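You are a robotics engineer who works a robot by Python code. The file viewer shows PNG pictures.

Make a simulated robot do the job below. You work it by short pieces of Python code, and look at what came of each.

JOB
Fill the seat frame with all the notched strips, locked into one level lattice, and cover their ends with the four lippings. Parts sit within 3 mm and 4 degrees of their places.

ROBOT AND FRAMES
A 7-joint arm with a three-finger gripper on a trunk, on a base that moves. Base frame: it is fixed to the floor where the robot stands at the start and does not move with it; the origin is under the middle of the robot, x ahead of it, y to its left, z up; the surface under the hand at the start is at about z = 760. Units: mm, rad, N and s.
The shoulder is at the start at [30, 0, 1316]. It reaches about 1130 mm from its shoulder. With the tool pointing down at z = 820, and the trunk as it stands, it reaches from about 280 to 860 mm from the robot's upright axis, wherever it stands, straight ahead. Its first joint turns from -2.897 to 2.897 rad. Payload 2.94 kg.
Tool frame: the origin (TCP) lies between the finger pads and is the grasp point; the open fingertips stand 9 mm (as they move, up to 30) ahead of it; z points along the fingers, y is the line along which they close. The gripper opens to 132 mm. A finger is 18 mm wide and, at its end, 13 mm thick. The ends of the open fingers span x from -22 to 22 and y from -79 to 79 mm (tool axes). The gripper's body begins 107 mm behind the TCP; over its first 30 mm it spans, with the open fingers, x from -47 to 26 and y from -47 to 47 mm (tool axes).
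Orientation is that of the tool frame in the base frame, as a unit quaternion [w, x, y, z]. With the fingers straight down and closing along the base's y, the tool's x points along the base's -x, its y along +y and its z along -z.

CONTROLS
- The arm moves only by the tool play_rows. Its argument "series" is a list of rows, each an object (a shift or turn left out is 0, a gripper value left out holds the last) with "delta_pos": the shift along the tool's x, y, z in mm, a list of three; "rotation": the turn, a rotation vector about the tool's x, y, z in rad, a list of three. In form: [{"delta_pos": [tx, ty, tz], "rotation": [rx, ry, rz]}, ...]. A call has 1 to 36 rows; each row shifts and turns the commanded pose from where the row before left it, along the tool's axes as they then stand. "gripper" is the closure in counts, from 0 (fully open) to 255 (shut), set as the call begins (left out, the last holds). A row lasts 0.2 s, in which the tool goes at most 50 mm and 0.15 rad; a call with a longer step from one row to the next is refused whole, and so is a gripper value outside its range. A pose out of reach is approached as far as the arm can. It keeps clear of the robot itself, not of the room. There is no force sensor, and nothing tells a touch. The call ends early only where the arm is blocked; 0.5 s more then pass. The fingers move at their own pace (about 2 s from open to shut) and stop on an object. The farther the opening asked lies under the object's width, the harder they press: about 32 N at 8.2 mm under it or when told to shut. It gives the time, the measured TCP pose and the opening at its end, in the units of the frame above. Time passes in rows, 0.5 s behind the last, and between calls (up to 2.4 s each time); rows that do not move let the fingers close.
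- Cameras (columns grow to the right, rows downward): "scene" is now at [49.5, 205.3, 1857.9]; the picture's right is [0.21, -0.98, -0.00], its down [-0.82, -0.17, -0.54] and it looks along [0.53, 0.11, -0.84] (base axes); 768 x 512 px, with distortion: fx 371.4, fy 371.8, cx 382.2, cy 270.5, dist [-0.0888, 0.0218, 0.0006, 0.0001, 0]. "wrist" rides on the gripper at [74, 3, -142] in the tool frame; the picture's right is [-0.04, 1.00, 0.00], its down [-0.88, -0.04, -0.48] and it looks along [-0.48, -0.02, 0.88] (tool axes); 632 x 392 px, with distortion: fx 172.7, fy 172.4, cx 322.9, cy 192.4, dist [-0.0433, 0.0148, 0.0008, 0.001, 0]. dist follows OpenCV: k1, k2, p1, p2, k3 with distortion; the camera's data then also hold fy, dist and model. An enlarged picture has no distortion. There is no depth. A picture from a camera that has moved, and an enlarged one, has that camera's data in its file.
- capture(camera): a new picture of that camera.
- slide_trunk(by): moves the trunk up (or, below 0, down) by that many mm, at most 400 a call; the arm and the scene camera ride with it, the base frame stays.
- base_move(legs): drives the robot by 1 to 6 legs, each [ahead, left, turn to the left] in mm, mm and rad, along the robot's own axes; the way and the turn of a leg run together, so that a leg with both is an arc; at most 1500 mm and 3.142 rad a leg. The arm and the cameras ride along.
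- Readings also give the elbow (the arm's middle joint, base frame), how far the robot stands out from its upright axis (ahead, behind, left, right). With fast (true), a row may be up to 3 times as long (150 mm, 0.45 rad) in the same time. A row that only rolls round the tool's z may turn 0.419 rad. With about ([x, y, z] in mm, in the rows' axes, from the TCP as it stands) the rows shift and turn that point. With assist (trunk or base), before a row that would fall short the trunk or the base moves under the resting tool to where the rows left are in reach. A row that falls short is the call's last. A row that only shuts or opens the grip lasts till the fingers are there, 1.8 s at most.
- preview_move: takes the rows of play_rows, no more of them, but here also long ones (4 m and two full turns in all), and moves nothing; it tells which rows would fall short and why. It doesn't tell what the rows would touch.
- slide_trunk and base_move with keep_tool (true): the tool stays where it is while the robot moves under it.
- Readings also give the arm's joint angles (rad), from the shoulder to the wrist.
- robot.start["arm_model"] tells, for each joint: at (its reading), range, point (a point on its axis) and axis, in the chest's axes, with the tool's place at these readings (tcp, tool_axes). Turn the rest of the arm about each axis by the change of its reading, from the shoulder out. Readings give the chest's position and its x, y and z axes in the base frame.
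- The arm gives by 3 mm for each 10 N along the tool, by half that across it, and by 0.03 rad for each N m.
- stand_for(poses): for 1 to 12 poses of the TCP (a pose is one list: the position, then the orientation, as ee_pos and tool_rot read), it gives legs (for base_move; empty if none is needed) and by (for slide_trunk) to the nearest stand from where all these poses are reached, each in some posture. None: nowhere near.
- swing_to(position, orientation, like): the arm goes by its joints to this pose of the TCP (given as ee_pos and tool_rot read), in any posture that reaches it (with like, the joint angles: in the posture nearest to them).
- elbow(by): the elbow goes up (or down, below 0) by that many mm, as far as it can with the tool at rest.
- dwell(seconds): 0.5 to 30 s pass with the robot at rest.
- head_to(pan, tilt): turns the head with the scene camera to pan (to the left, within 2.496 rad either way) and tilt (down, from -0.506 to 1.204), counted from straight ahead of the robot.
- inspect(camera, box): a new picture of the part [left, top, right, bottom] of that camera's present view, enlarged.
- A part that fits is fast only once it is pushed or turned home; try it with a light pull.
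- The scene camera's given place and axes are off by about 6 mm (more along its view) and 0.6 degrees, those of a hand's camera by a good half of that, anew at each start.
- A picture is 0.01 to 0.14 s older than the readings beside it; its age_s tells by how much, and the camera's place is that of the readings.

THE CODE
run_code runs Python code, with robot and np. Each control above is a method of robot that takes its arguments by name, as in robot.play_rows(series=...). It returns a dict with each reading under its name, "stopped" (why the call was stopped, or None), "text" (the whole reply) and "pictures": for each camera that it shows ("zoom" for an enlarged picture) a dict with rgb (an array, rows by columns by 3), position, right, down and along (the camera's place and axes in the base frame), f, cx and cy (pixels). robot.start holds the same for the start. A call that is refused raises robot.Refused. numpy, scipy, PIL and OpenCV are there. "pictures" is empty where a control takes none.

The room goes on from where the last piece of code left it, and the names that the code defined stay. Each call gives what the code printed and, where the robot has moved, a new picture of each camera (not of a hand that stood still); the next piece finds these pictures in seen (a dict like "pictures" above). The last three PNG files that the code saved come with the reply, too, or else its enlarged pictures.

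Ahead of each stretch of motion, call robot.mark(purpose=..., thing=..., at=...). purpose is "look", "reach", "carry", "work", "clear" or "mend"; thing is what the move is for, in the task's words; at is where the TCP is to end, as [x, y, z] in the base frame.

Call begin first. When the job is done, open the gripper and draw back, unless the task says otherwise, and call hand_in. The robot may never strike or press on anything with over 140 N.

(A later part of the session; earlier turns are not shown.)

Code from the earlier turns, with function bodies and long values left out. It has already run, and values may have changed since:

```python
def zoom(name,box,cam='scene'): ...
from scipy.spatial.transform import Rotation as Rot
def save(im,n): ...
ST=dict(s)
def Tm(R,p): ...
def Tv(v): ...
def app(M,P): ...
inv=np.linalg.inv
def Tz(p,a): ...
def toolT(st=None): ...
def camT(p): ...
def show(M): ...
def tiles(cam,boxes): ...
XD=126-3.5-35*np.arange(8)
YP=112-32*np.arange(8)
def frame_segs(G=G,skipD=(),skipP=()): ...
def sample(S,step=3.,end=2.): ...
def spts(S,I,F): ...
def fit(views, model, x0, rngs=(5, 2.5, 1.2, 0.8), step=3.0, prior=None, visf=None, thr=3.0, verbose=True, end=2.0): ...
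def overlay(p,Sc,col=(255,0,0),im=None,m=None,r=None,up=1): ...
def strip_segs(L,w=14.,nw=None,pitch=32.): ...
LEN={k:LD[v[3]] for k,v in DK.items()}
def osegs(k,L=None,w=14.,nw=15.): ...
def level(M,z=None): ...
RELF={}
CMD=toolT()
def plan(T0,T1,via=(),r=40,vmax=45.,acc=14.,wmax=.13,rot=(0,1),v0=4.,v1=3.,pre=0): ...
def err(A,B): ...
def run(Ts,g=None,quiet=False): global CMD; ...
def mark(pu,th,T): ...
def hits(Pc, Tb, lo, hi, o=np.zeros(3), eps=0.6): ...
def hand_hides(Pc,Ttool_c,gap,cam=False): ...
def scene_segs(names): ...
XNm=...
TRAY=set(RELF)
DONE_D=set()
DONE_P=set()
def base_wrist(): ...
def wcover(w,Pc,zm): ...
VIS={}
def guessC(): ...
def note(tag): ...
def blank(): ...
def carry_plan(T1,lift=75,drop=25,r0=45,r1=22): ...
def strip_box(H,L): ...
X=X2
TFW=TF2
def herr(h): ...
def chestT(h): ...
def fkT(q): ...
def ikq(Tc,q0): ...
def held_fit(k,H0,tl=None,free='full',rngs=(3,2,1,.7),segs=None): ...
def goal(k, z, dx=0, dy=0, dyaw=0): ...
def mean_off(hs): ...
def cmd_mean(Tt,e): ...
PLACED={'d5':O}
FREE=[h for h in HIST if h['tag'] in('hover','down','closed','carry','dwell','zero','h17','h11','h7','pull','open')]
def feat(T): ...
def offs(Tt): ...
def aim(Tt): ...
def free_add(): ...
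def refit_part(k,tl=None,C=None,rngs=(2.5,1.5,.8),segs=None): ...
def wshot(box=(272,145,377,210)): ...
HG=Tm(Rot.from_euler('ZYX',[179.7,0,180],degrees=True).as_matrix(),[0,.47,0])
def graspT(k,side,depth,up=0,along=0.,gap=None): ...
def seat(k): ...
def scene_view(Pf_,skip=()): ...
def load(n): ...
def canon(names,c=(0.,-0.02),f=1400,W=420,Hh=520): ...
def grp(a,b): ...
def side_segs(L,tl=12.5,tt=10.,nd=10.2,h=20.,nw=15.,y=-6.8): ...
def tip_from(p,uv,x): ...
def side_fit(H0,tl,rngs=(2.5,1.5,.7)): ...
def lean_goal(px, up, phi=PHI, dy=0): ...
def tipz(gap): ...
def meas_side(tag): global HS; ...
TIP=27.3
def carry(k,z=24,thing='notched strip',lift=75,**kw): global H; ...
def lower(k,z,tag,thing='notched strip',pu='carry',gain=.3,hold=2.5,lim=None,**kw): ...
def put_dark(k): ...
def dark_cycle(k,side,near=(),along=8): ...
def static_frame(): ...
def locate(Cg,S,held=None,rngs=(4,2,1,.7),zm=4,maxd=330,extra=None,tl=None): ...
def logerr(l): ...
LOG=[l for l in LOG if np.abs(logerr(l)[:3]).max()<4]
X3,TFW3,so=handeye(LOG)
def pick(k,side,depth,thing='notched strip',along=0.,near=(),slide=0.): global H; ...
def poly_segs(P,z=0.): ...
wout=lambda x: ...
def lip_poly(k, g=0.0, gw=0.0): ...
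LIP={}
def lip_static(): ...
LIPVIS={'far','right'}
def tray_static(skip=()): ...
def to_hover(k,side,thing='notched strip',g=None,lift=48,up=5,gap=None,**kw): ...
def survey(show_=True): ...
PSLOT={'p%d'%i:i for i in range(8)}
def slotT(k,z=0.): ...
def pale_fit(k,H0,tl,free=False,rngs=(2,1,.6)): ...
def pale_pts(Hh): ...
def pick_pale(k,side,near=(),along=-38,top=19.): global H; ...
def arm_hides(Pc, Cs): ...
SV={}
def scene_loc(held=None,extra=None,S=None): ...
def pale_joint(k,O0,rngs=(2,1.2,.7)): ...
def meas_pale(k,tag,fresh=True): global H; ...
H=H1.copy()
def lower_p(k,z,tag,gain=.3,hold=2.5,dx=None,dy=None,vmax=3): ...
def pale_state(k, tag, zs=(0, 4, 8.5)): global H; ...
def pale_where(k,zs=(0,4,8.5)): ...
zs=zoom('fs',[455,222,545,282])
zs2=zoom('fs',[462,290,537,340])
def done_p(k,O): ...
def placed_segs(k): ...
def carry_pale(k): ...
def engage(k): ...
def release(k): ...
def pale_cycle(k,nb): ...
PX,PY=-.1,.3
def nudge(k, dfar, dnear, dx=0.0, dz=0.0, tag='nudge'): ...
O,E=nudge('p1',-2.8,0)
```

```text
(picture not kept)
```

```python
print(release('p1'))
zs=zoom('fs',[455,222,545,282]); zs2=zoom('fs',[462,290,537,340]); save(np.vstack([zs['rgb'],zs2['rgb']]),'o1.png')
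```

```text
rows 1 t 189.9 gap 18.7 pos [807.1, 111.9, 833.7] meas-cmd [-0.59 -1.03  2.55  0.16  0.04  0.18]
loc n 1084 mad 0.103 scene n 789 mad 0.08 
  lies: far [-1.1   0.82  1.11] near [-1.1   0.23 -0.12] [266, 293]
False
at 190 s; pictures: scene, wrist, o1.png
```

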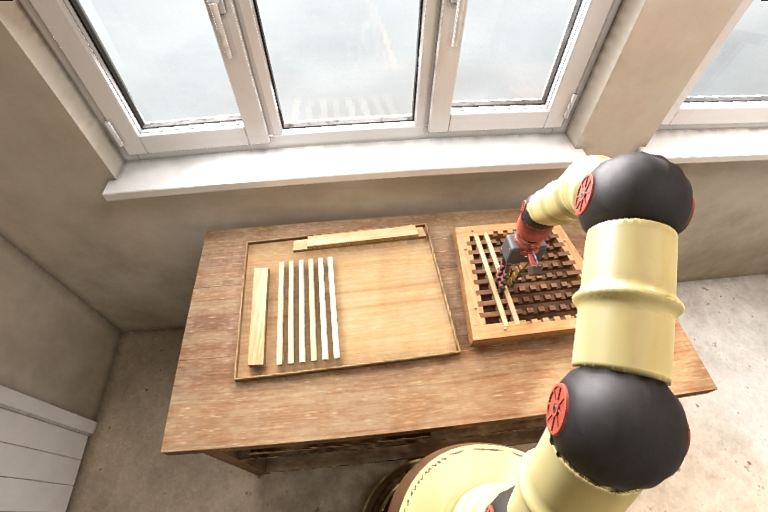

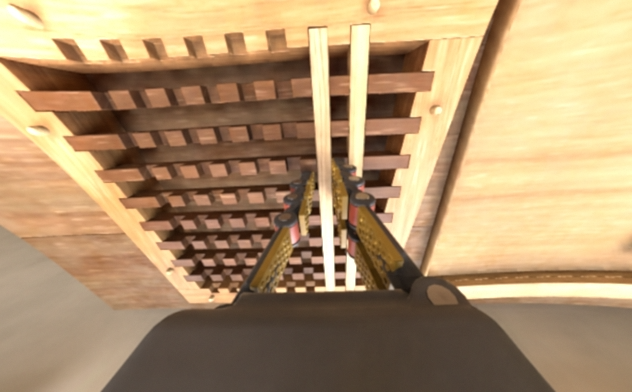

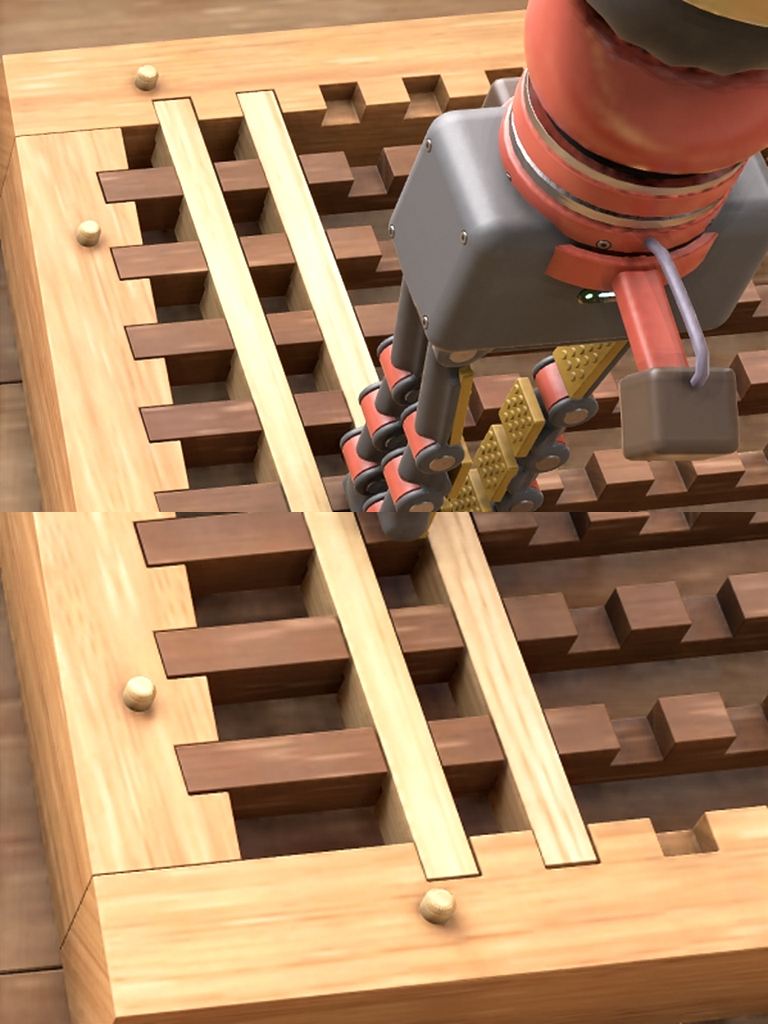

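```python
def cell_segs(w):
    e=np.r_[148,np.c_[XD+9.5,XD-9.5].ravel(),-148].reshape(-1,2); return np.array([[(a,y,0),(b,y,0)] for a,b in e for y in (-w/2,w/2)])
def pale_where(k,zs=(0,4,8.5)):
    Cs=[VIS['C'],SV['C']]; T=VIS['T']; gap=ST['finger_gap']; best=None
    def vis(x,j,Pc):
        if j==0: return ~hand_hides(Pc,inv(X),max(gap-3,0))&((app(X,Pc)[:,0]>26)|(gap>12))
        return ~hand_hides(Pc,Cs[1]@T,gap,True)&~arm_hides(Pc,Cs[1])
    for z in zs:
        O0=Tz([PX,PY,0],0)@slotT(k,z)
        x,info=fit([VIS['tl'],SV['tl']],lambda x,j:app(Cs[j]@O0@Tv(x[:6]),cell_segs(14.+x[6+j])),np.zeros(8),rngs=(1.5,1.,.6),step=1.5,end=1,visf=vis,verbose=False,prior=lambda v:v*[3,.3,.05,300,3,1,3,3])
        sc=sum((np.exp(-(r/.15)**2)*np.minimum(m[:,5],15)).sum() for r,m in zip(info['R'],info['M']))
        if best is None or sc>best[0]: best=(sc,O0@Tv(x[:6]),[len(r) for r in info['R']])
    O=best[1]; E=app(inv(slotT(k))@O,[(161,0,0),(-161,0,0)])-[[161,0,0],[-161,0,0]]; print('\n  lies: far',E[0],'near',E[1],best[2]); return O,E
O,E=pale_where('p1'); pale_where('p0'); done_p('p1',O)
def resurvey(verbose=True):
    scene_loc(S=frame_segs(skipD=DONE_D,skipP=DONE_P),extra=np.array([(x,y,0) for x in range(-150,151,25) for y in range(-150,151,25)])); C=SV['C']; out=[]
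    vis=lambda x,_,Pc:~hand_hides(Pc,C@VIS['T'],ST['finger_gap'],True)&~arm_hides(Pc,C)
    for k in PLACED:
        T0=level(PLACED[k],0.); S=app(inv(T0),placed_segs(k))
        x,info=fit([SV['tl']],lambda x,_:app(C@T0@Tz([x[0],x[1],0],x[2]),S),np.zeros(3),rngs=(1.3,.9,.6),step=2,verbose=False,visf=vis,prior=lambda v:v*[.5,.1,30])
        PLACED[k]=T0@Tz([x[0],x[1],0],x[2]); out.append('%s %s'%(k,err(PLACED[k],slotT(k))[[0,1,5]]))
    print('\n',' '.join(out)); print(' frame by scene',show(camT(SV['tl'][0])@C))
to_hover('p2',-1,along=-38,lift=32); resurvey(); blank()
```

```text
lies: far [-0.1   0.82  1.13] near [-0.1   0.21 -0.18] [108, 115]

  lies: far [-0.1   0.72  0.94] near [-0.1   0.22 -0.15] [60, 177]
rows 18 t 194.6 gap 19.1 pos [697.1, 580.8, 818.9] meas-cmd [ 0.21  1.37  0.23  0.14 -0.07 -0.04]
loc n 868 mad 0.077   p2 moved [-0.05  0.06  0.  ] n 269
hover err [-0.2   0.31 -0.79  0.07  0.07  0.17] [-0.616, 0.456, 0.604, 1.452, -0.002, 0.625, 0.426]
scene n 413 mad 0.041 
 d5 [-0.11  0.21 -0.11] d6 [-0.03  0.51 -0.09] d7 [-0.08  0.35 -0.03] d4 [-0.08  0.01 -0.03] d3 [-0.02  0.53 -0.11] d2 [-0.07  0.3  -0.09] d1 [-0.19  0.48  0.  ] d0 [0.11 0.62 0.02] p0 [0.16 0.29 0.01] p1 [-0.1   0.52  0.11]
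 frame by scene p=[863.35  41.15 803.09] ypr=[ 9.46 -0.22  0.15]
at 195 s; pictures: scene, wrist, o1.png
```

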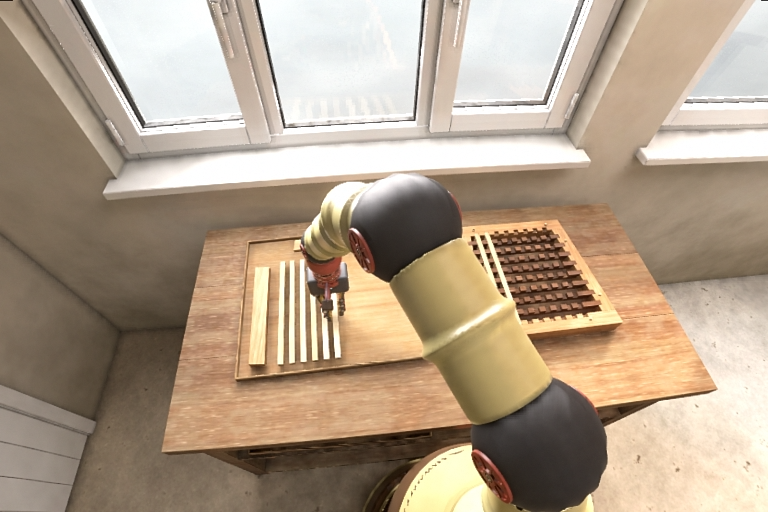

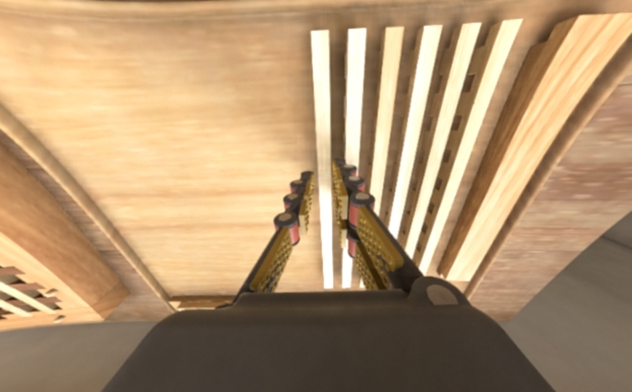

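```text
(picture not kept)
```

```python
def bare(): return frame_segs(skipD=DONE_D,skipP=DONE_P)
def meas_pale(k,tag,fresh=True):
    global H
    S=frame_segs(skipD=DONE_D,skipP=DONE_P|{PSLOT[k]})
    if fresh: T=locate(guessC(),S,held=strip_box(H,322.),maxd=430,extra=pale_pts(H)); note(tag)
    T=VIS['T']; O=T@H
    scene_loc(S=S,held=(O,(-162,-8.5,-20),(162,8.5,1)),extra=app(O,[(x,y,0) for x in range(-165,166,10) for y in (-9,9)]))
    O=pale_joint(k,O); H=inv(T)@O; E=app(inv(slotT(k))@O,[(161,0,0),(-161,0,0)])-[[161,0,0],[-161,0,0]]
    print('\n ',tag,'H',show(H),'| far',E[0],'near',E[1],'gap',ST['finger_gap']); return O,E
def pale_state(k,tag,zs=(0,4,8.5)):
    S=frame_segs(skipD=DONE_D,skipP=DONE_P|{PSLOT[k]})
    T=locate(guessC(),S,held=(guessC()@slotT(k,9),(-162,-8.5,-20),(162,8.5,1)),maxd=430,extra=pale_pts(inv(inv(guessC())@inv(X))@slotT(k,4))); note(tag)
    scene_loc(S=S,held=(slotT(k,9),(-162,-8.5,-20),(162,8.5,1)),extra=app(slotT(k,4),[(x,y,0) for x in range(-165,166,10) for y in (-10,10)]))
    return pale_where(k,zs)
def tray_static(skip=()):
    L=[k for k in TRAY if k not in skip]
    return np.vstack(([scene_segs(L)] if L else [])+[bare(),lip_static()])
def engage(k):
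    global E
    O,E=lower_p(k,16.5,'h17',gain=.15)
    if E[:,2].max()>19.2: print('CAUGHT high'); return False
    free_add(); O,E=lower_p(k,6.2,'h7',gain=.4,hold=5)
    if E[:,2].max()>9.2: print('CAUGHT'); return False
    return True
def pale_rest(k,nb):
    if not pick_pale(k,-1,nb,top=19.8): return 'pick'
    if not carry_pale(k): return 'carry'
    if not engage(k): return 'engage'
    return release(k)
PX,PY=-.1,.25
print(pale_rest('p2',('p3',))); blank()
```

```text
loc n 600 mad 0.075 down err [-0.04 -0.6  -0.89  0.09  0.2   0.15]
rows 1 t 196.8 gap 13.9 pos [696.0, 579.6, 806.3] meas-cmd [-1.05  0.42 -0.36  0.03  0.19  0.06]
loc n 612 mad 0.069 pale n [120 120   0   7] mad 0.02 w 13.94 H p=[-38.67   0.35  18.48] ypr=[179.76   0.21 179.95]
rows 19 t 201.7 gap 13.9 pos [811.5, 85.9, 849.7] meas-cmd [-1.18  2.64  0.91  0.01  0.09 -0.2 ]
loc n 352 mad 0.035 scene n 380 mad 0.038 joint n [247, 296] mad [np.float64(0.032), np.float64(0.034)] [0.26 0.04] 
  carry H p=[-38.66   0.34  18.97] ypr=[179.77   0.12 179.95] | far [ 0.66  1.41 23.22] near [ 0.66  3.29 24.34] gap 13.9
  err [ 0.8   1.57  0.34 -0.12  0.1  -0.33]
loc n 345 mad 0.033 scene n 382 mad 0.037 joint n [247, 297] mad [np.float64(0.03), np.float64(0.034)] [0.19 0.04] 
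  h17 H p=[-38.67   0.33  18.62] ypr=[179.77   0.14 179.95] | far [ 0.36 -0.63 17.09] near [ 0.37  1.19 18.13] gap 13.9
  err [ 0.52  0.29  0.9  -0.08  0.2  -0.33]
loc n 334 mad 0.036 scene n 385 mad 0.036 joint n [247, 301] mad [np.float64(0.038), np.float64(0.034)] [0.23 0.04] 
  h7 H p=[-38.61   0.38  18.86] ypr=[179.74   0.27 179.95] | far [0.25 1.02 9.54] near [ 0.27 -0.15  6.18] gap 13.9
  err [ 0.28  0.02  1.59 -0.04 -0.46  0.18]
CAUGHT
engage
at 204 s; pictures: scene, wrist, o1.png
```

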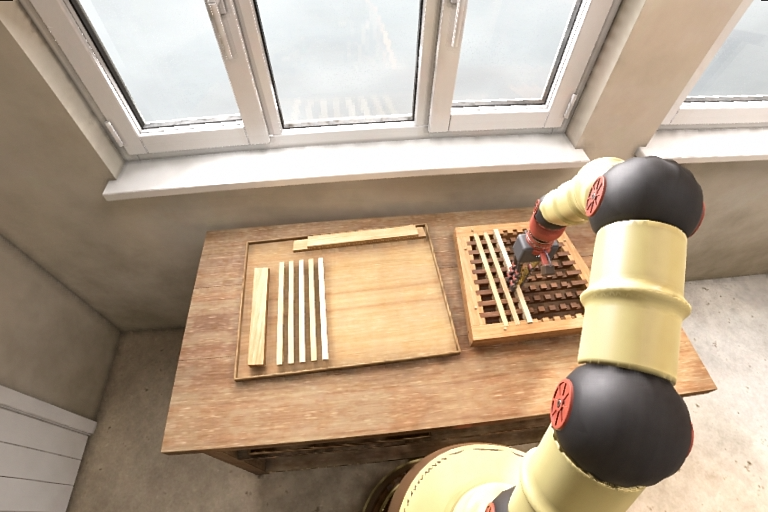

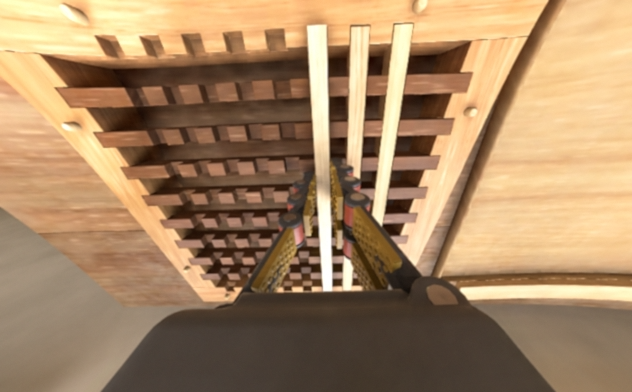

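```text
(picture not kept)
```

```python
def settle_in(k):
    global E
    for it in range(2):
        if E[:,2].max()<9.1: return True
        d=[(-(e[1]-.2)-np.sign(e[1]-.2)*1.2) if (e[2]>8.6 and abs(e[1]-.2)>.38) else 0. for e in E]
        ex=E[0,0]-PX; dx=-ex-np.sign(ex)*.5 if abs(ex)>.5 else 0.
        if d==[0,0] and dx==0: return E[:,2].max()<9.5
        print('nudge',np.round(d,2),round(dx,2)); O,E=nudge(k,d[0],d[1],dx=dx)
    return E[:,2].max()<9.1
if settle_in('p2'): print(release('p2'))
blank()
```

```text
nudge [-2.02  0.  ] 0.0
loc n 333 mad 0.036 scene n 383 mad 0.037 joint n [247, 298] mad [np.float64(0.03), np.float64(0.03)] [0.22 0.06] 
  nudge H p=[-38.64   0.42  18.7 ] ypr=[179.68   0.39 179.95] | far [ 0.51 -0.19  8.19] near [0.51 0.01 6.91] gap 13.9
rows 1 t 205.3 gap 18.6 pos [811.7, 81.7, 833.5] meas-cmd [-0.8   0.85  3.04  0.23  0.2  -0.04]
loc n 330 mad 0.04 scene n 386 mad 0.034 
  lies: far [-0.1  -0.3  -1.18] near [-0.1   0.07 -0.18] [121, 119]
False
at 205 s; pictures: scene, wrist, o1.png
```

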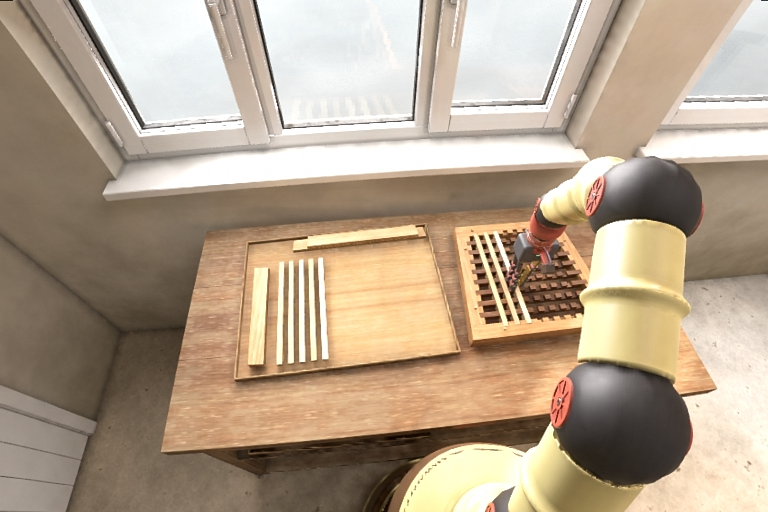

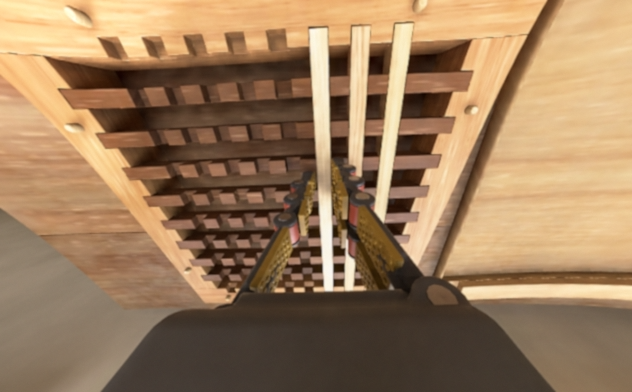

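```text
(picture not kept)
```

```python
done_p('p2',Tz([0,.1,0],0)@slotT('p2'))
def release(k):
    mark('clear','notched strip',CMD); run([CMD.copy()],g=218)
    O,E=pale_state(k,'open')
    if np.abs(E[:,2]).max()<1.7: done_p(k,O); return True
    return False
def lower_p(k,z,tag,gain=.3,hold=2.5,dx=None,dy=None,vmax=3):
    Tt=goal(k,z,dx=PX if dx is None else dx,dy=PY if dy is None else dy); e=offs(Tt); e=e+gain*np.array([1,1,1,1,1,.2])*(herr(FREE[-1])-e); T1=cmd_mean(Tt,e); dz=CMD[2,3]-T1[2,3]
    mark('carry','notched strip',T1); run(plan(CMD,T1,via=[T1[:3,3]+[0,0,max(dz-hold,.5)]],r=1,acc=2.5,vmax=vmax,v0=1.5,v1=1.2),quiet=True)
    O,E=meas_pale(k,tag); print('  err',err(VIS['T'],Tt)); return O,E
def carry_pale(k):
    Tt=goal(k,24.,dx=PX,dy=PY+.3); T1=aim(Tt); mark('carry','notched strip',T1); run(carry_plan(T1,lift=70)+[T1.copy()])
    if ST['finger_gap']<13: print('LOST'); return False
    O,E=meas_pale(k,'carry'); free_add(); print('  err',err(VIS['T'],Tt)); return np.abs(E[:,:2]).max()<4
def pale_cycle(k,nb):
    global E
    to_hover(k,-1,along=-38,lift=32)
    if not pick_pale(k,-1,nb,top=19.9): return 'pick'
    if not carry_pale(k): return 'carry'
    O,E=lower_p(k,16.5,'h17',gain=.15)
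    if E[:,2].max()>19.3: return 'high'
    free_add(); O,E=lower_p(k,6.2,'h7',gain=.3,hold=5)
    if not settle_in(k): return 'engage'
    return release(k)
PX,PY=-.15,.15
print(pale_cycle('p3',('p4',))); blank()
```

```text
rows 19 t 210.2 gap 19.1 pos [688.7, 609.0, 819.7] meas-cmd [-2.52  1.49  0.93  0.1   0.08 -0.04]
loc n 697 mad 0.07   p3 moved [-0.07  0.02 -0.01] n 235
hover err [-1.5  -0.54 -0.93  0.22  0.12  0.24] [-0.66, 0.478, 0.593, 1.419, 0.0, 0.646, 0.466]
loc n 462 mad 0.065 down err [-0.83  0.13 -0.21  0.35  0.17  0.28]
rows 1 t 212.5 gap 14.0 pos [690.2, 608.3, 809.1] meas-cmd [-1.88  0.39  2.15  0.11  0.16 -0.35]
loc n 478 mad 0.057 pale n [120 120   0   7] mad 0.028 w 13.89 H p=[-38.87   0.29  19.07] ypr=[179.85   0.18 179.7 ]
rows 20 t 217.5 gap 14.0 pos [816.1, 53.7, 846.9] meas-cmd [-1.84  3.19 -2.02 -0.07  0.27  0.01]
loc n 354 mad 0.032 scene n 416 mad 0.035 joint n [249, 304] mad [np.float64(0.044), np.float64(0.04)] [ 0.25 -0.05] 
  carry H p=[-38.44   0.34  19.66] ypr=[179.83   0.11 179.7 ] | far [-1.51  1.85 20.98] near [-1.51  1.16 22.69] gap 14.0
  err [-0.85  0.97 -1.42 -0.12  0.23  0.1 ]
loc n 345 mad 0.035 scene n 418 mad 0.034 joint n [245, 304] mad [np.float64(0.04), np.float64(0.045)] [ 0.23 -0.05] 
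  h17 H p=[-38.63   0.34  19.95] ypr=[179.82   0.12 179.7 ] | far [ 0.    0.83 15.93] near [ 0.   -0.11 15.37] gap 14.0
  err [-0.07  0.15 -0.61 -0.12 -0.09  0.16]
loc n 338 mad 0.028 scene n 421 mad 0.032 joint n [249, 316] mad [np.float64(0.037), np.float64(0.036)] [ 0.27 -0.08] 
  h7 H p=[-38.59   0.32  20.18] ypr=[179.83   0.11 179.7 ] | far [ 0.35 -0.15  6.31] near [0.35 0.05 6.09] gap 14.0
  err [ 0.53 -0.27  0.19  0.33 -0.05 -0.03]
rows 1 t 220.5 gap 18.6 pos [817.0, 51.0, 833.7] meas-cmd [-1.6   1.17  0.96 -0.06  0.11 -0.12]
loc n 333 mad 0.034 scene n 416 mad 0.037 
  lies: far [-0.15  0.02 -0.12] near [-0.15  0.26 -0.05] [132, 128]
True
at 221 s; pictures: scene, wrist, o1.png
```

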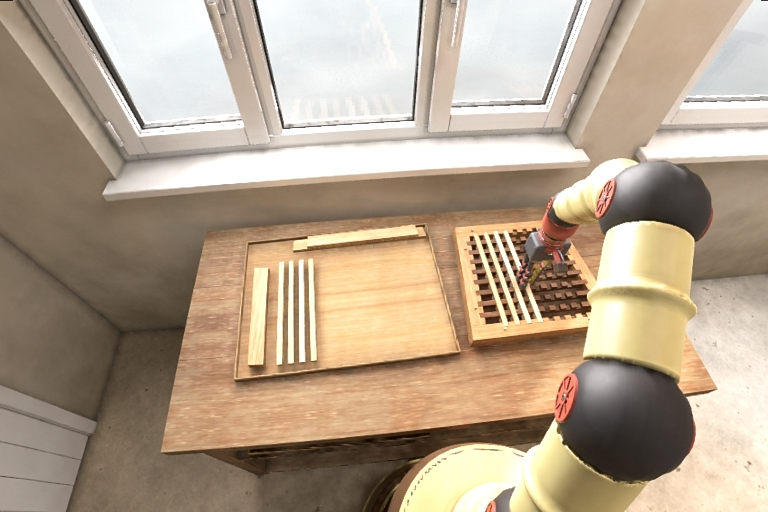

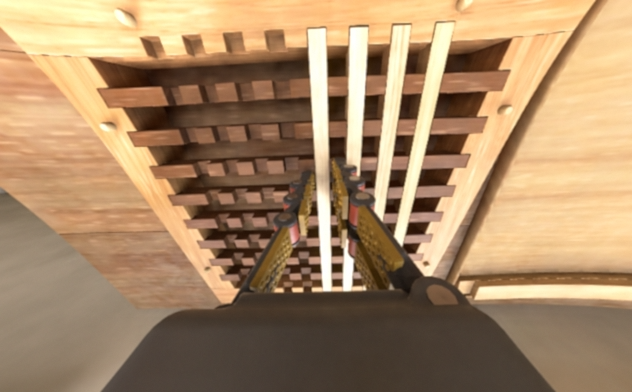

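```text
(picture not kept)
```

```python
def carry_pale(k):
    Tt=goal(k,25.5,dx=PX,dy=PY); T1=aim(Tt); mark('carry','notched strip',T1); run(carry_plan(T1,lift=70)+[T1.copy()])
    if ST['finger_gap']<13: print('LOST'); return False
    O,E=meas_pale(k,'carry'); free_add(); print('  err',err(VIS['T'],Tt)); return np.abs(E[:,:2]).max()<4
def pale_cycle(k,nb):
    global E
    to_hover(k,-1,along=-38,lift=32)
    if not pick_pale(k,-1,nb,top=19.5): return 'pick'
    if not carry_pale(k): return 'carry'
    O,E=lower_p(k,16.5,'h17',gain=.15)
    if E[:,2].max()>19.3: return 'high'
    free_add(); O,E=lower_p(k,6.2,'h7',gain=.3,hold=5)
    if not settle_in(k): return 'engage'
    return release(k)
print(pale_cycle('p4',('p5',))); blank()
```

```text
rows 20 t 225.5 gap 19.1 pos [686.2, 638.2, 822.0] meas-cmd [ 0.01  1.99  2.67  0.04  0.   -0.02]
loc n 579 mad 0.063   p4 moved [-0.02  0.02 -0.01] n 257
hover err [ 0.69  0.06  1.16  0.25  0.12 -0.02] [-0.7, 0.508, 0.578, 1.375, 0.0, 0.675, 0.511]
loc n 330 mad 0.049 down err [-0.93 -0.2  -2.31  0.5   0.16 -0.  ]
rows 1 t 227.3 gap 14.3 pos [684.8, 636.6, 807.4] meas-cmd [-0.98  0.57 -0.24  0.17  0.21 -0.03]
loc n 338 mad 0.053 pale n [121 121   0   7] mad 0.021 w 13.68 H p=[-39.13   0.47  19.11] ypr=[179.63   0.19 179.52]
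rows 22 t 232.8 gap 13.9 pos [822.5, 19.8, 850.4] meas-cmd [-1.07  1.51 -0.4  -0.05 -0.08  0.06]
loc n 339 mad 0.03 scene n 444 mad 0.037 joint n [249, 320] mad [np.float64(0.075), np.float64(0.039)] [ 0.37 -0.5 ] 
  carry H p=[-38.56   0.48  20.2 ] ypr=[179.73   0.09 179.52] | far [-0.58 -0.36 22.6 ] near [-0.58 -0.45 23.39] gap 13.9
  err [ 0.17 -0.61 -1.38 -0.15  0.04  0.11]
loc n 338 mad 0.031 scene n 445 mad 0.035 joint n [250, 319] mad [np.float64(0.075), np.float64(0.037)] [ 0.55 -0.48] 
  h17 H p=[-38.63   0.59  20.09] ypr=[179.72   0.11 179.52] | far [-0.22  0.6  17.69] near [-0.22  0.59 17.52] gap 13.9
  err [-0.15  0.39  0.98 -0.14 -0.02 -0.01]
loc n 334 mad 0.031 scene n 444 mad 0.042 joint n [251, 319] mad [np.float64(0.067), np.float64(0.055)] [ 0.26 -0.49] 
  h7 H p=[-38.69   0.41  20.21] ypr=[179.73   0.11 179.52] | far [-0.14 -0.2   6.39] near [-0.14 -0.04  6.93] gap 13.9
  err [-0.02 -0.1   0.65  0.06  0.1  -0.02]
rows 1 t 235.6 gap 19.2 pos [822.7, 20.0, 834.2] meas-cmd [-1.39  1.83  1.76  0.14  0.23  0.  ]
loc n 327 mad 0.023 scene n 440 mad 0.032 
  lies: far [-0.15 -0.02 -0.09] near [-0.15  0.36 -0.05] [131, 130]
True
at 236 s; pictures: scene, wrist, o1.png
```

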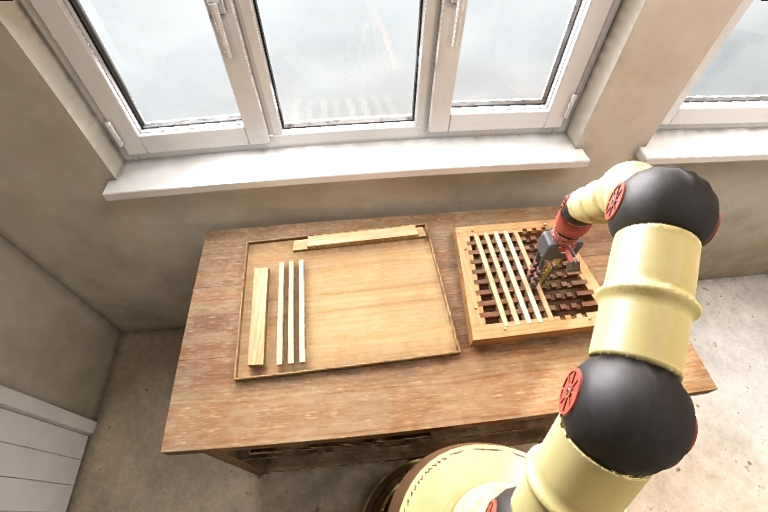

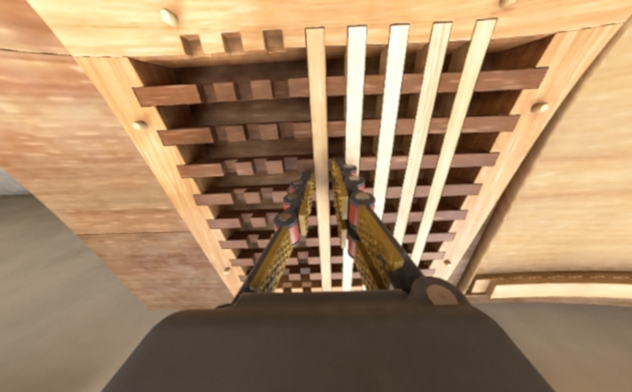

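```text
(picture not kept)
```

```python
def locate(Cg,S,held=None,rngs=None,zm=4,maxd=330,extra=None,tl=None,pw=None):
    P=spts(S,*sample(S))[0]; Pc=app(Cg,P); gap=ST['finger_gap']
    def vis(Pc):
        m=~hand_hides(Pc,inv(X),gap)&(np.linalg.norm(Pc,axis=1)<maxd)
        if held is not None: m&=~hits(Pc,*held)
        return m
    w=VIS['w']
    if tl is None:
        w=base_wrist(); Q=Pc[vis(Pc)]
        if extra is not None: Q=np.vstack([Q,extra])
        tl=tiles('wrist',wcover(w,Q,zm))
    Cr1=inv(X3)@inv(toolT())@TFW3; Cr2=inv(X3)@XNm@inv(camT(w))@TFW3
    A,B=inv(Cr1)@inv(X),inv(Cr2)@inv(X); Tm_=Tm(Rot.from_matrix(np.array([A[:3,:3],B[:3,:3]])).mean().as_matrix(),(A[:3,3]+B[:3,3])/2)
    if pw is None: pw=np.array([.4,.4,.8,10,10,3]) if Tm_[1,3]>300 else np.array([.2,.2,.2,1,1,1])
    Tc=inv(TFW)@CMD; e=offs(Tc); Tc[:3,3]+=e[:3]; Tc[:3,:3]=Rot.from_rotvec(np.radians(e[3:])).as_matrix()@Tc[:3,:3]
    starts=[(Cr1,(4,2.5,1.5,.8,.6)),(inv(X)@inv(Tc),(3,2,1,.6)),(Cr2,(3,2,1,.6))]; best=None
    for C0,rg in starts:
        x,info=fit([tl],lambda x,k:app(C0@Tv(x),S),np.zeros(6),rngs=rg,visf=lambda x,k,Pc:vis(Pc),verbose=False,prior=lambda v:err(inv(C0@Tv(v))@inv(X),Tm_)*pw)
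        sc=np.exp(-(info['R'][0]/.2)**2).sum()
        if best is None or sc>best[0]: best=(sc,C0@Tv(x),info)
    sc,C,info=best; T=inv(C)@inv(X); d=err(T,Tm_); print('loc n',len(info['R'][0]),'mad',np.median(np.abs(info['R'][0])).round(3),'d',d.round(1),end=' ')
    VIS.update(C=C,tl=tl,w=w,T=T,CMD=CMD.copy(),info=info,meas=toolT())
    if np.abs(d[:3]).max()>3.2 or np.abs(d[3:]).max()>.55: raise RuntimeError('sight and readings disagree %s'%d)
    LOG.append((toolT(),camT(w),C)); return T
def pick_pale(k,side,near=(),along=-38,top=19.):
    global H
    Tt=graspT(k,side,TIP-top,along=along); e=offs(Tt); e=e+.3*(herr(FREE[-1])-e); T1=cmd_mean(Tt,e)
    mark('reach','notched strip',T1); run(plan(CMD,T1,via=[np.r_[T1[:2,3],CMD[2,3]-1.5]],r=1.5,acc=3,vmax=4,v0=2,v1=1.5),quiet=True)
    T=locate(guessC(),tray_static(),maxd=380); note('down'); e=err(T,Tt); print('down err',e)
    if abs(e[:3]).max()>2.6 or abs(e[3:]).max()>1: print('NOT DOWN'); return False
    if e[2]>.8 or e[2]<-1.3: T1=CMD@Tz([0,0,e[2]*.7],0)
    run([T1.copy()],g=255)
    H=inv(T)@RELF[k]; H[1,3]=.4
    T=locate(guessC(),tray_static(skip=(k,)),maxd=380,extra=pale_pts(H)); note('closed')
    H=inv(T)@RELF[k]; H[1,3]=.4; H[:3,:3]=HG[:3,:3]@Rot.from_euler('y',-np.arcsin((HG[:3,:3].T@H[:3,:3])[2,0])).as_matrix(); H=pale_fit(k,H,VIS['tl']); print('H',show(H)); TRAY.discard(k)
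    return 13<ST['finger_gap']<15 and H[2,3]<21
print(pale_cycle('p5',('p6',))); blank()
```

```text
rows 22 t 241.0 gap 19.2 pos [680.0, 665.8, 818.7] meas-cmd [-0.3   1.45 -0.15  0.13 -0.18 -0.13]
loc n 447 mad 0.098 d [-1.6  1.  -1.2  0.   0.   0.1]   p5 moved [-0.63 -0.06 -0.01] n 263
hover err [-1.36  0.37 -1.31 -0.08 -0.25 -0.07] [-0.744, 0.539, 0.567, 1.339, -0.007, 0.688, 0.56]
loc n 430 mad 0.094 d [-1.2 -0.3 -0.8  0.  -0.   0. ] down err [ 0.24 -0.3   0.91 -0.08 -0.07 -0.07]
rows 1 t 243.0 gap 14.0 pos [681.4, 665.9, 808.6] meas-cmd [ 0.59  1.7   2.47 -0.02 -0.23 -0.17]
loc n 287 mad 0.092 d [-1.1 -0.3 -0.8  0.  -0.   0. ] pale n [123 123   0   7] mad 0.038 w 14.0 H p=[-37.65   0.37  20.38] ypr=[ 179.72   -0.03 -180.  ]
rows 23 t 248.5 gap 14.0 pos [828.1, -10.5, 851.8] meas-cmd [-2.55  2.18 -0.35 -0.07  0.25 -0.  ]
loc n 329 mad 0.027 d [-0.  -0.7  0.6 -0.   0.  -0. ] scene n 466 mad 0.041 joint n [256, 223] mad [np.float64(0.029), np.float64(0.246)] [0.11 0.03] 
  carry H p=[-37.92   0.46  20.58] ypr=[ 179.7    -1.12 -180.  ] | far [-0.46  0.95 21.31] near [-0.38  1.16 28.38] gap 14.0
  err [-0.49  0.87 -0.34 -0.03  0.17 -0.06]
loc n 321 mad 0.024 d [-0.3  0.1  0.   0.   0.2  0.1] scene n 473 mad 0.033 joint n [261, 334] mad [np.float64(0.042), np.float64(0.032)] [0.18 0.09] 
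  h17 H p=[-37.83   0.41  22.36] ypr=[179.74  -1.98 180.  ] | far [ 0.29  0.44 10.53] near [ 0.33  1.   16.09] gap 14.0
  err [ 0.57  0.54 -1.32  0.32  0.14 -0.07]
loc n 311 mad 0.025 d [-0.2 -0.5  0.1 -0.   0.3 -0. ] scene n 480 mad 0.035 joint n [261, 333] mad [np.float64(0.034), np.float64(0.029)] [0.15 0.08] 
  h7 H p=[-37.81   0.43  21.87] ypr=[ 179.73   -1.99 -180.  ] | far [-0.43 -0.33  6.31] near [-0.42  0.16  8.04] gap 14.0
  err [-0.13 -0.29  0.68  0.3   0.3  -0.1 ]
rows 1 t 251.6 gap 19.4 pos [827.8, -12.3, 834.6] meas-cmd [-1.91  1.2   0.32  0.01  0.14 -0.18]
loc n 304 mad 0.025 d [-0.6 -0.7 -0.1 -0.1  0.   0.1] scene n 477 mad 0.033 
  lies: far [-0.15  0.28  0.  ] near [-0.15  0.18  0.1 ] [136, 132]
True
at 252 s; pictures: scene, wrist, o1.png
```

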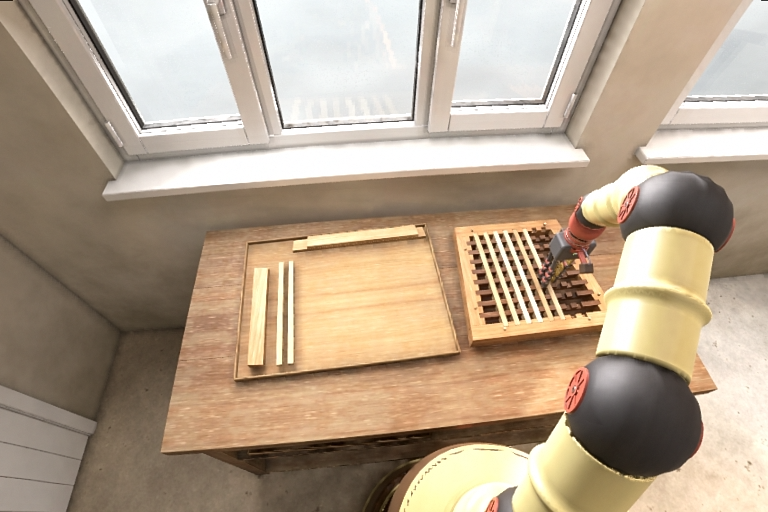

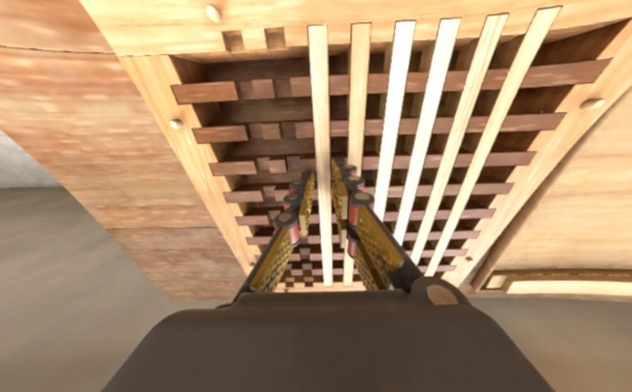

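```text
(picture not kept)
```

```python
def pick_pale(k,side,near=(),along=-32,top=18.4):
    global H
    Tt=graspT(k,side,TIP-top,along=along); e=offs(Tt); e=e+.3*(herr(FREE[-1])-e); T1=cmd_mean(Tt,e)
    mark('reach','notched strip',T1); run(plan(CMD,T1,via=[np.r_[T1[:2,3],CMD[2,3]-1.5]],r=1.5,acc=3,vmax=4,v0=2,v1=1.5),quiet=True)
    T=locate(guessC(),tray_static(),maxd=380); note('down'); e=err(T,Tt); print('down err',e)
    if abs(e[:3]).max()>2.6 or abs(e[3:]).max()>1: print('NOT DOWN'); return False
    if e[2]>.7 or e[2]<-1.2:
        run([CMD@Tz([0,0,e[2]],0)],quiet=True); T=locate(guessC(),tray_static(),maxd=380); e=err(T,Tt); print('down err',e)
        if e[2]>1.1: print('SHALLOW'); return False
    run([CMD.copy()],g=255)
    H=inv(T)@RELF[k]; H[1,3]=.4
    T=locate(guessC(),tray_static(skip=(k,)),maxd=380,extra=pale_pts(H)); note('closed')
    H=inv(T)@RELF[k]; H[1,3]=.4; H[:3,:3]=HG[:3,:3]@Rot.from_euler('y',-np.arcsin((HG[:3,:3].T@H[:3,:3])[2,0])).as_matrix(); H=pale_fit(k,H,VIS['tl']); print('H',show(H)); TRAY.discard(k)
    return 13<ST['finger_gap']<15 and H[2,3]<19.7
def pale_place(k):
    global E
    if not carry_pale(k): return 'carry'
    O,E=lower_p(k,16.5,'h17',gain=.15)
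    if E[:,2].max()>19.3: return 'high'
    free_add(); O,E=lower_p(k,6.5,'h7',gain=.3,hold=5)
    if not settle_in(k): return 'engage'
    return release(k)
def pale_cycle(k,nb):
    to_hover(k,-1,along=-33,lift=32)
    if not pick_pale(k,-1,nb,along=-33): return 'pick'
    return pale_place(k)
print(pale_cycle('p6',('p7',))); blank()
```

```text
rows 23 t 257.3 gap 19.4 pos [682.5, 695.8, 821.5] meas-cmd [ 2.25  2.33  2.05  0.26 -0.24 -0.18]
loc n 357 mad 0.076 d [-1.3  0.3 -0.9  0.   0.  -0. ]   p6 moved [-0.52 -0.04  0.01] n 249
hover err [ 1.87 -0.18  1.22  0.04 -0.22 -0.2 ] [-0.773, 0.585, 0.539, 1.278, -0.005, 0.73, 0.59]
loc n 245 mad 0.05 d [-1.   1.7 -2.2 -0.  -0.  -0.1] down err [-0.7   0.03 -1.37 -0.04  0.39 -0.33]
loc n 239 mad 0.154 d [-0.2  1.  -1.6 -0.  -0.  -0.1] down err [-0.1   0.01  1.19  0.04  0.39 -0.31]
SHALLOW
pick
at 259 s; pictures: scene, wrist, o1.png
```

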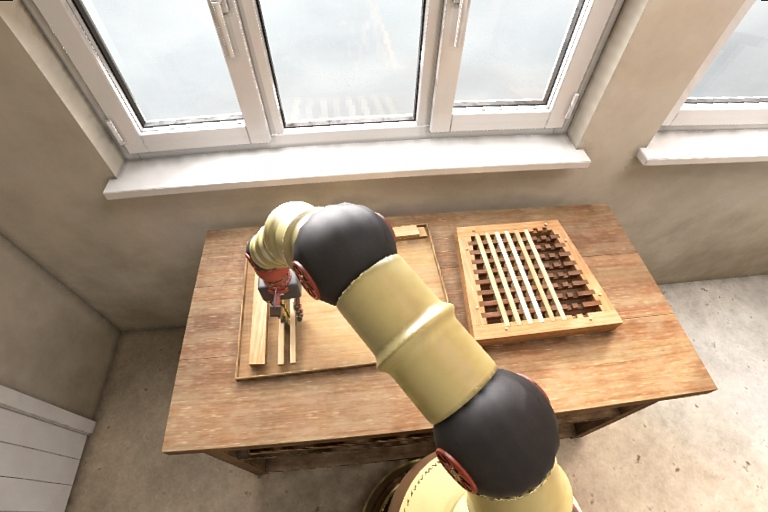

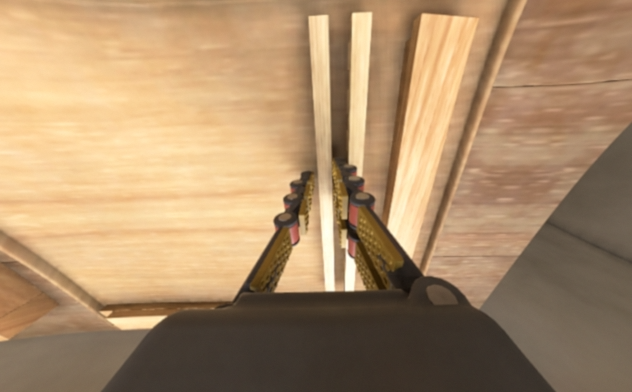

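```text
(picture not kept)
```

```python
def refresh_tray(parts):
    S=np.vstack([bare(),app(LIP['right'],poly_segs(lip_poly('right',-.5,-.23)))])
    scene_loc(S=S,extra=np.vstack([app(RELF[k],[(x,0,0) for x in range(-165,166,15)]) for k in parts])); C=SV['C']
    vis=lambda x,_,Pc:~hand_hides(Pc,C@VIS['T'],ST['finger_gap'],True)&~arm_hides(Pc,C)
    for k in parts:
        T0=RELF[k]
        x,info=fit([SV['tl']],lambda x,_:app(C@T0@Tz([x[0],x[1],0],x[2]),strip_segs(322,13.9)),np.zeros(3),rngs=(2.5,1.5,.8),step=1.5,verbose=False,visf=vis,prior=lambda v:v*[.1,.05,20])
        print(k,x[:2],np.degrees(x[2]).round(2),len(info['R'][0])); RELF[k]=T0@Tz([x[0],x[1],0],x[2])
def lip_static(): return np.vstack([app(LIP[k],poly_segs(lip_poly(k,-.4 if k=='right' else -.1,-.2))) for k in LIP if k in LIPVIS]) if LIPVIS else np.zeros((0,2,3))
refresh_tray(['p6','p7'])
T=locate(guessC(),tray_static(),maxd=380); print(show(inv(RELF['p6'])@T),ST['ee_pos'])
def own_fit(k):
    C=VIS['C']; x,info=fit([VIS['tl']],lambda x,_:app(C@RELF[k]@Tz([x[0],x[1],0],x[2]),strip_segs(322,13.9+x[3])),np.zeros(4),rngs=(2,1,.6),step=1.5,verbose=False,visf=lambda x,_,Pc:~hand_hides(Pc,inv(X),ST['finger_gap']-2)); print(k,x,np.median(np.abs(info['R'][0])))
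own_fit('p6');own_fit('p7')
save(np.vstack([overlay(t,app(VIS['C'],tray_static())) for t in VIS['tl'][:3]]),'o1.png')
```

```text
scene n 736 mad 0.046 p6 [ 0.73 -1.26] 0.15 162
p7 [-0.06 -0.  ] 0.01 144
loc n 337 mad 0.062 d [ 0.1 -0.3 -2.3 -0.  -0.  -0. ] p=[-33.61  -2.45  18.87] ypr=[179.35  -0.39 179.97] [678.5, 694.5, 808.7]
p6 [-0.11 -0.02 -0.   -0.05] 0.02526733549997659
p7 [-0.08  0.03  0.   -0.09] 0.01647087000375055
at 259 s; pictures: o1.png
```

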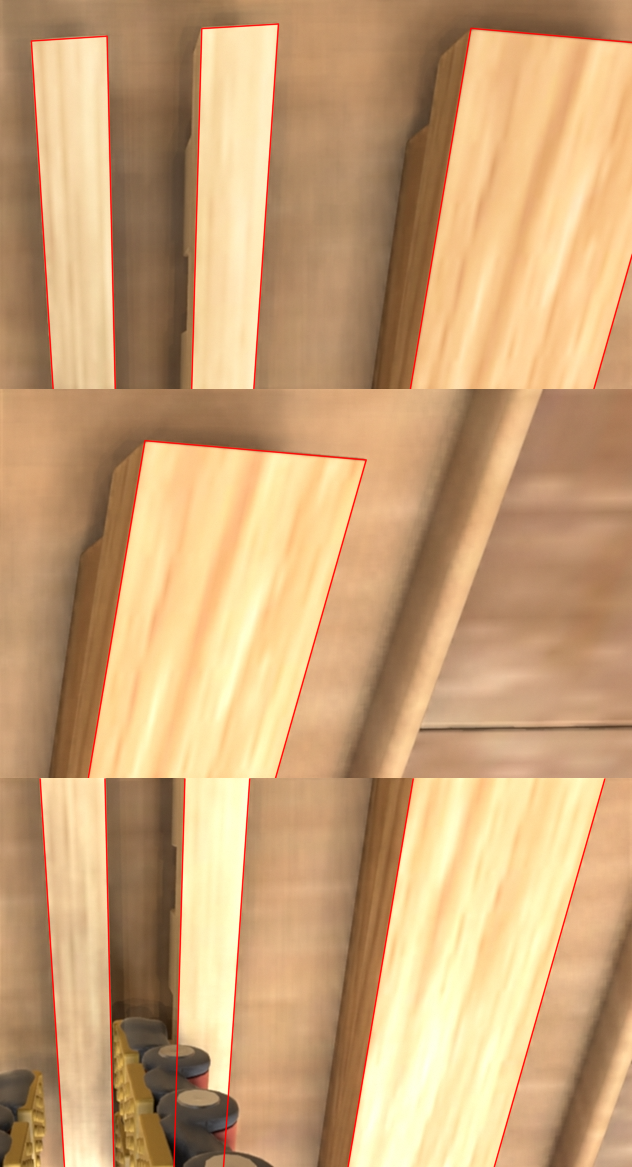

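```python
def close_pale(k,dz=0.):
    global H
    T=VIS['T']; mark('reach','notched strip',CMD@Tz([0,0,dz],0))
    if dz: run([CMD@Tz([0,0,dz],0)],quiet=True)
    run([CMD.copy()],g=255)
    H=inv(T)@RELF[k]; H[1,3]=.4
    T=locate(guessC(),tray_static(skip=(k,)),maxd=380,extra=pale_pts(H)); note('closed')
    H=inv(T)@RELF[k]; H[1,3]=.4; H[:3,:3]=HG[:3,:3]@Rot.from_euler('y',-np.arcsin((HG[:3,:3].T@H[:3,:3])[2,0])).as_matrix(); H=pale_fit(k,H,VIS['tl']); print('H',show(H))
    return 13<ST['finger_gap']<15 and H[2,3]<19.5
if close_pale('p6',1.2): TRAY.discard('p6'); print(pale_place('p6'))
blank()
```

```text
rows 1 t 260.5 gap 13.9 pos [680.6, 694.5, 805.8] meas-cmd [ 1.62  1.16  0.78  0.23  0.32 -0.41]
loc n 189 mad 0.055 d [-0.6 -0.2 -1.5 -0.  -0.   0. ] pale n [124 124   0   7] mad 0.022 w 13.89 H p=[-33.53   0.3   18.24] ypr=[ 179.85    0.42 -180.  ]
rows 24 t 266.3 gap 13.9 pos [839.8, -43.7, 849.1] meas-cmd [-0.55  0.24 -1.45  0.28  0.12 -0.18]
loc n 310 mad 0.024 d [-0.   0.3 -0.2  0.   0.   0.1] scene n 488 mad 0.033 joint n [253, 314] mad [np.float64(0.032), np.float64(0.038)] [ 0.11 -0.05] 
  carry H p=[-33.8    0.33  17.58] ypr=[ 179.82    0.46 -180.  ] | far [ 1.03 -0.99 25.29] near [ 1.03 -0.63 25.24] gap 13.9
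  err [ 0.92 -1.01 -0.88  0.26  0.03 -0.09]
loc n 300 mad 0.031 d [-0.7 -0.4  0.5 -0.1 -0.1  0.1] scene n 492 mad 0.036 joint n [255, 315] mad [np.float64(0.034), np.float64(0.033)] [ 0.16 -0.05] 
  h17 H p=[-33.59   0.32  18.02] ypr=[ 179.81    0.47 -180.  ] | far [-0.55 -0.28 16.35] near [-0.55 -0.1  15.89] gap 13.9
  err [-0.21 -0.38  0.02  0.24 -0.07 -0.04]
loc n 281 mad 0.031 d [ 0.3  0.9 -0.1 -0.  -0.   0.1] scene n 491 mad 0.037 joint n [255, 312] mad [np.float64(0.037), np.float64(0.058)] [ 0.13 -0.05] 
  h7 H p=[-33.62   0.34  17.83] ypr=[ 179.79    0.43 -180.  ] | far [-0.19  0.15  9.13] near [-0.18  0.2   7.87] gap 13.9
  err [-0.15  0.08  1.65 -0.2  -0.27 -0.03]
rows 1 t 269.5 gap 19.0 pos [839.0, -44.1, 833.5] meas-cmd [-1.01 -0.64  1.83  0.28 -0.17 -0.06]
loc n 277 mad 0.026 d [-0.1  0.3  0.2  0.  -0.   0. ] scene n 492 mad 0.04 
  lies: far [-0.15  0.37  0.28] near [-0.15  0.25  0.07] [126, 128]
True
at 270 s; pictures: scene, wrist, o1.png
```

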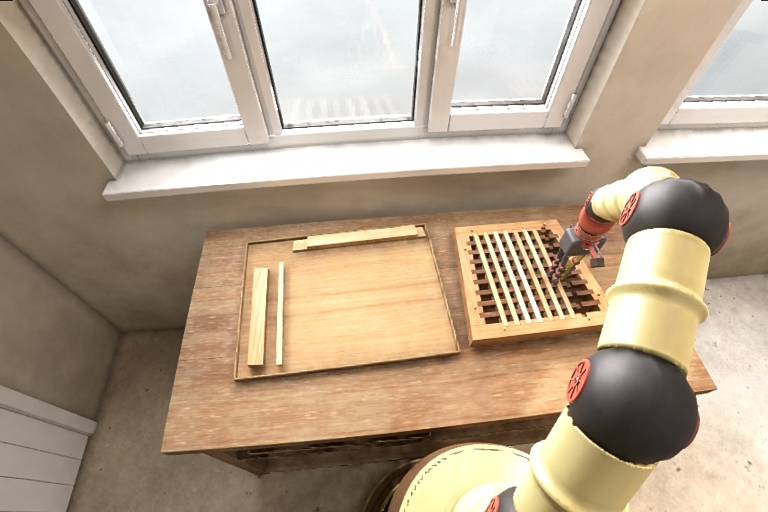

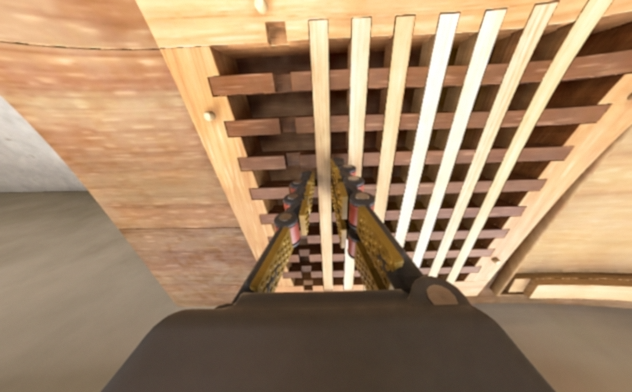

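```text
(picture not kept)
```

```python
keep=RELF['p7'].copy(); to_hover('p7',0,along=-33,lift=32); RELF['p7']=keep
Tt=graspT('p7',0,TIP-18.3,along=-33); e=offs(Tt); e=e+.3*(herr(FREE[-1])-e); T1=cmd_mean(Tt,e)
mark('reach','notched strip',T1); run(plan(CMD,T1,via=[np.r_[T1[:2,3],CMD[2,3]-1.5]],r=1.5,acc=3,vmax=4,v0=2,v1=1.5),quiet=True)
T=locate(guessC(),tray_static(),maxd=380); note('down'); e=err(T,Tt); print('down err',e)
if -1.8<e[2]<2.5 and np.abs(e[:2]).max()<2.5 and close_pale('p7',e[2] if e[2]>.6 else 0.): TRAY.discard('p7'); print(pale_place('p7'))
blank()
```

```text
rows 24 t 275.2 gap 19.4 pos [675.1, 725.9, 819.9] meas-cmd [ 1.56  1.99  0.93 -0.05  0.08 -0.15]
loc n 277 mad 0.069 d [-0.7 -0.2 -0.7  0.   0.   0. ]   p7 moved [-0.07 -0.01 -0.  ] n 275
hover err [ 0.78 -0.41 -0.15 -0.21  0.23 -0.  ] [-0.812, 0.632, 0.517, 1.222, -0.003, 0.77, 0.625]
loc n 266 mad 0.06 d [-0.3  0.5 -0.1  0.   0.   0. ] down err [-0.49 -1.08  1.7  -0.21  0.24 -0.03]
rows 1 t 278.0 gap 14.0 pos [672.9, 724.0, 805.1] meas-cmd [-0.22 -0.07  1.76  0.26  0.23 -0.13]
loc n 98 mad 0.039 d [-0.5 -0.9 -0.5 -0.   0.  -0.1] pale n [124 124   0   7] mad 0.019 w 13.91 H p=[-33.41   0.46  17.68] ypr=[179.56   0.2  180.  ]
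rows 25 t 284.0 gap 0.0 pos [843.8, -73.7, 850.7] meas-cmd [-1.83  1.3   0.53  0.03  0.11  0.08]
LOST
carry
at 284 s; pictures: scene, wrist, o1.png
```

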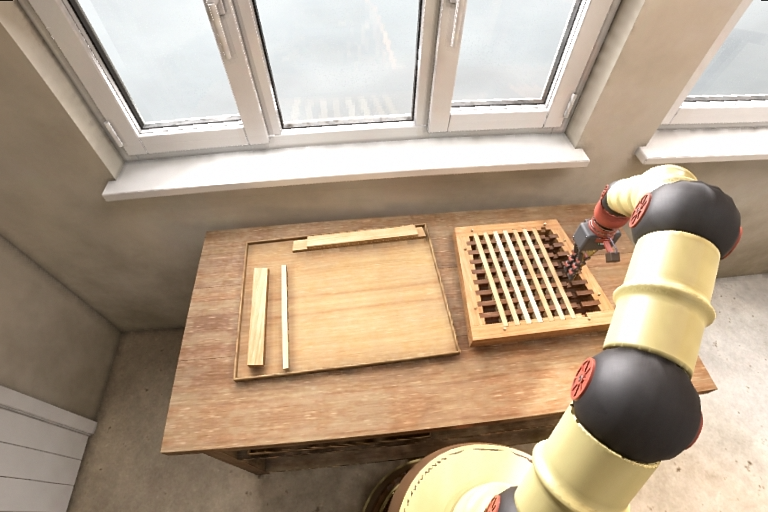

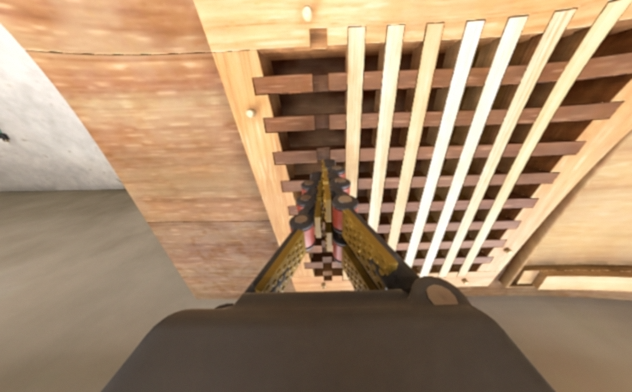

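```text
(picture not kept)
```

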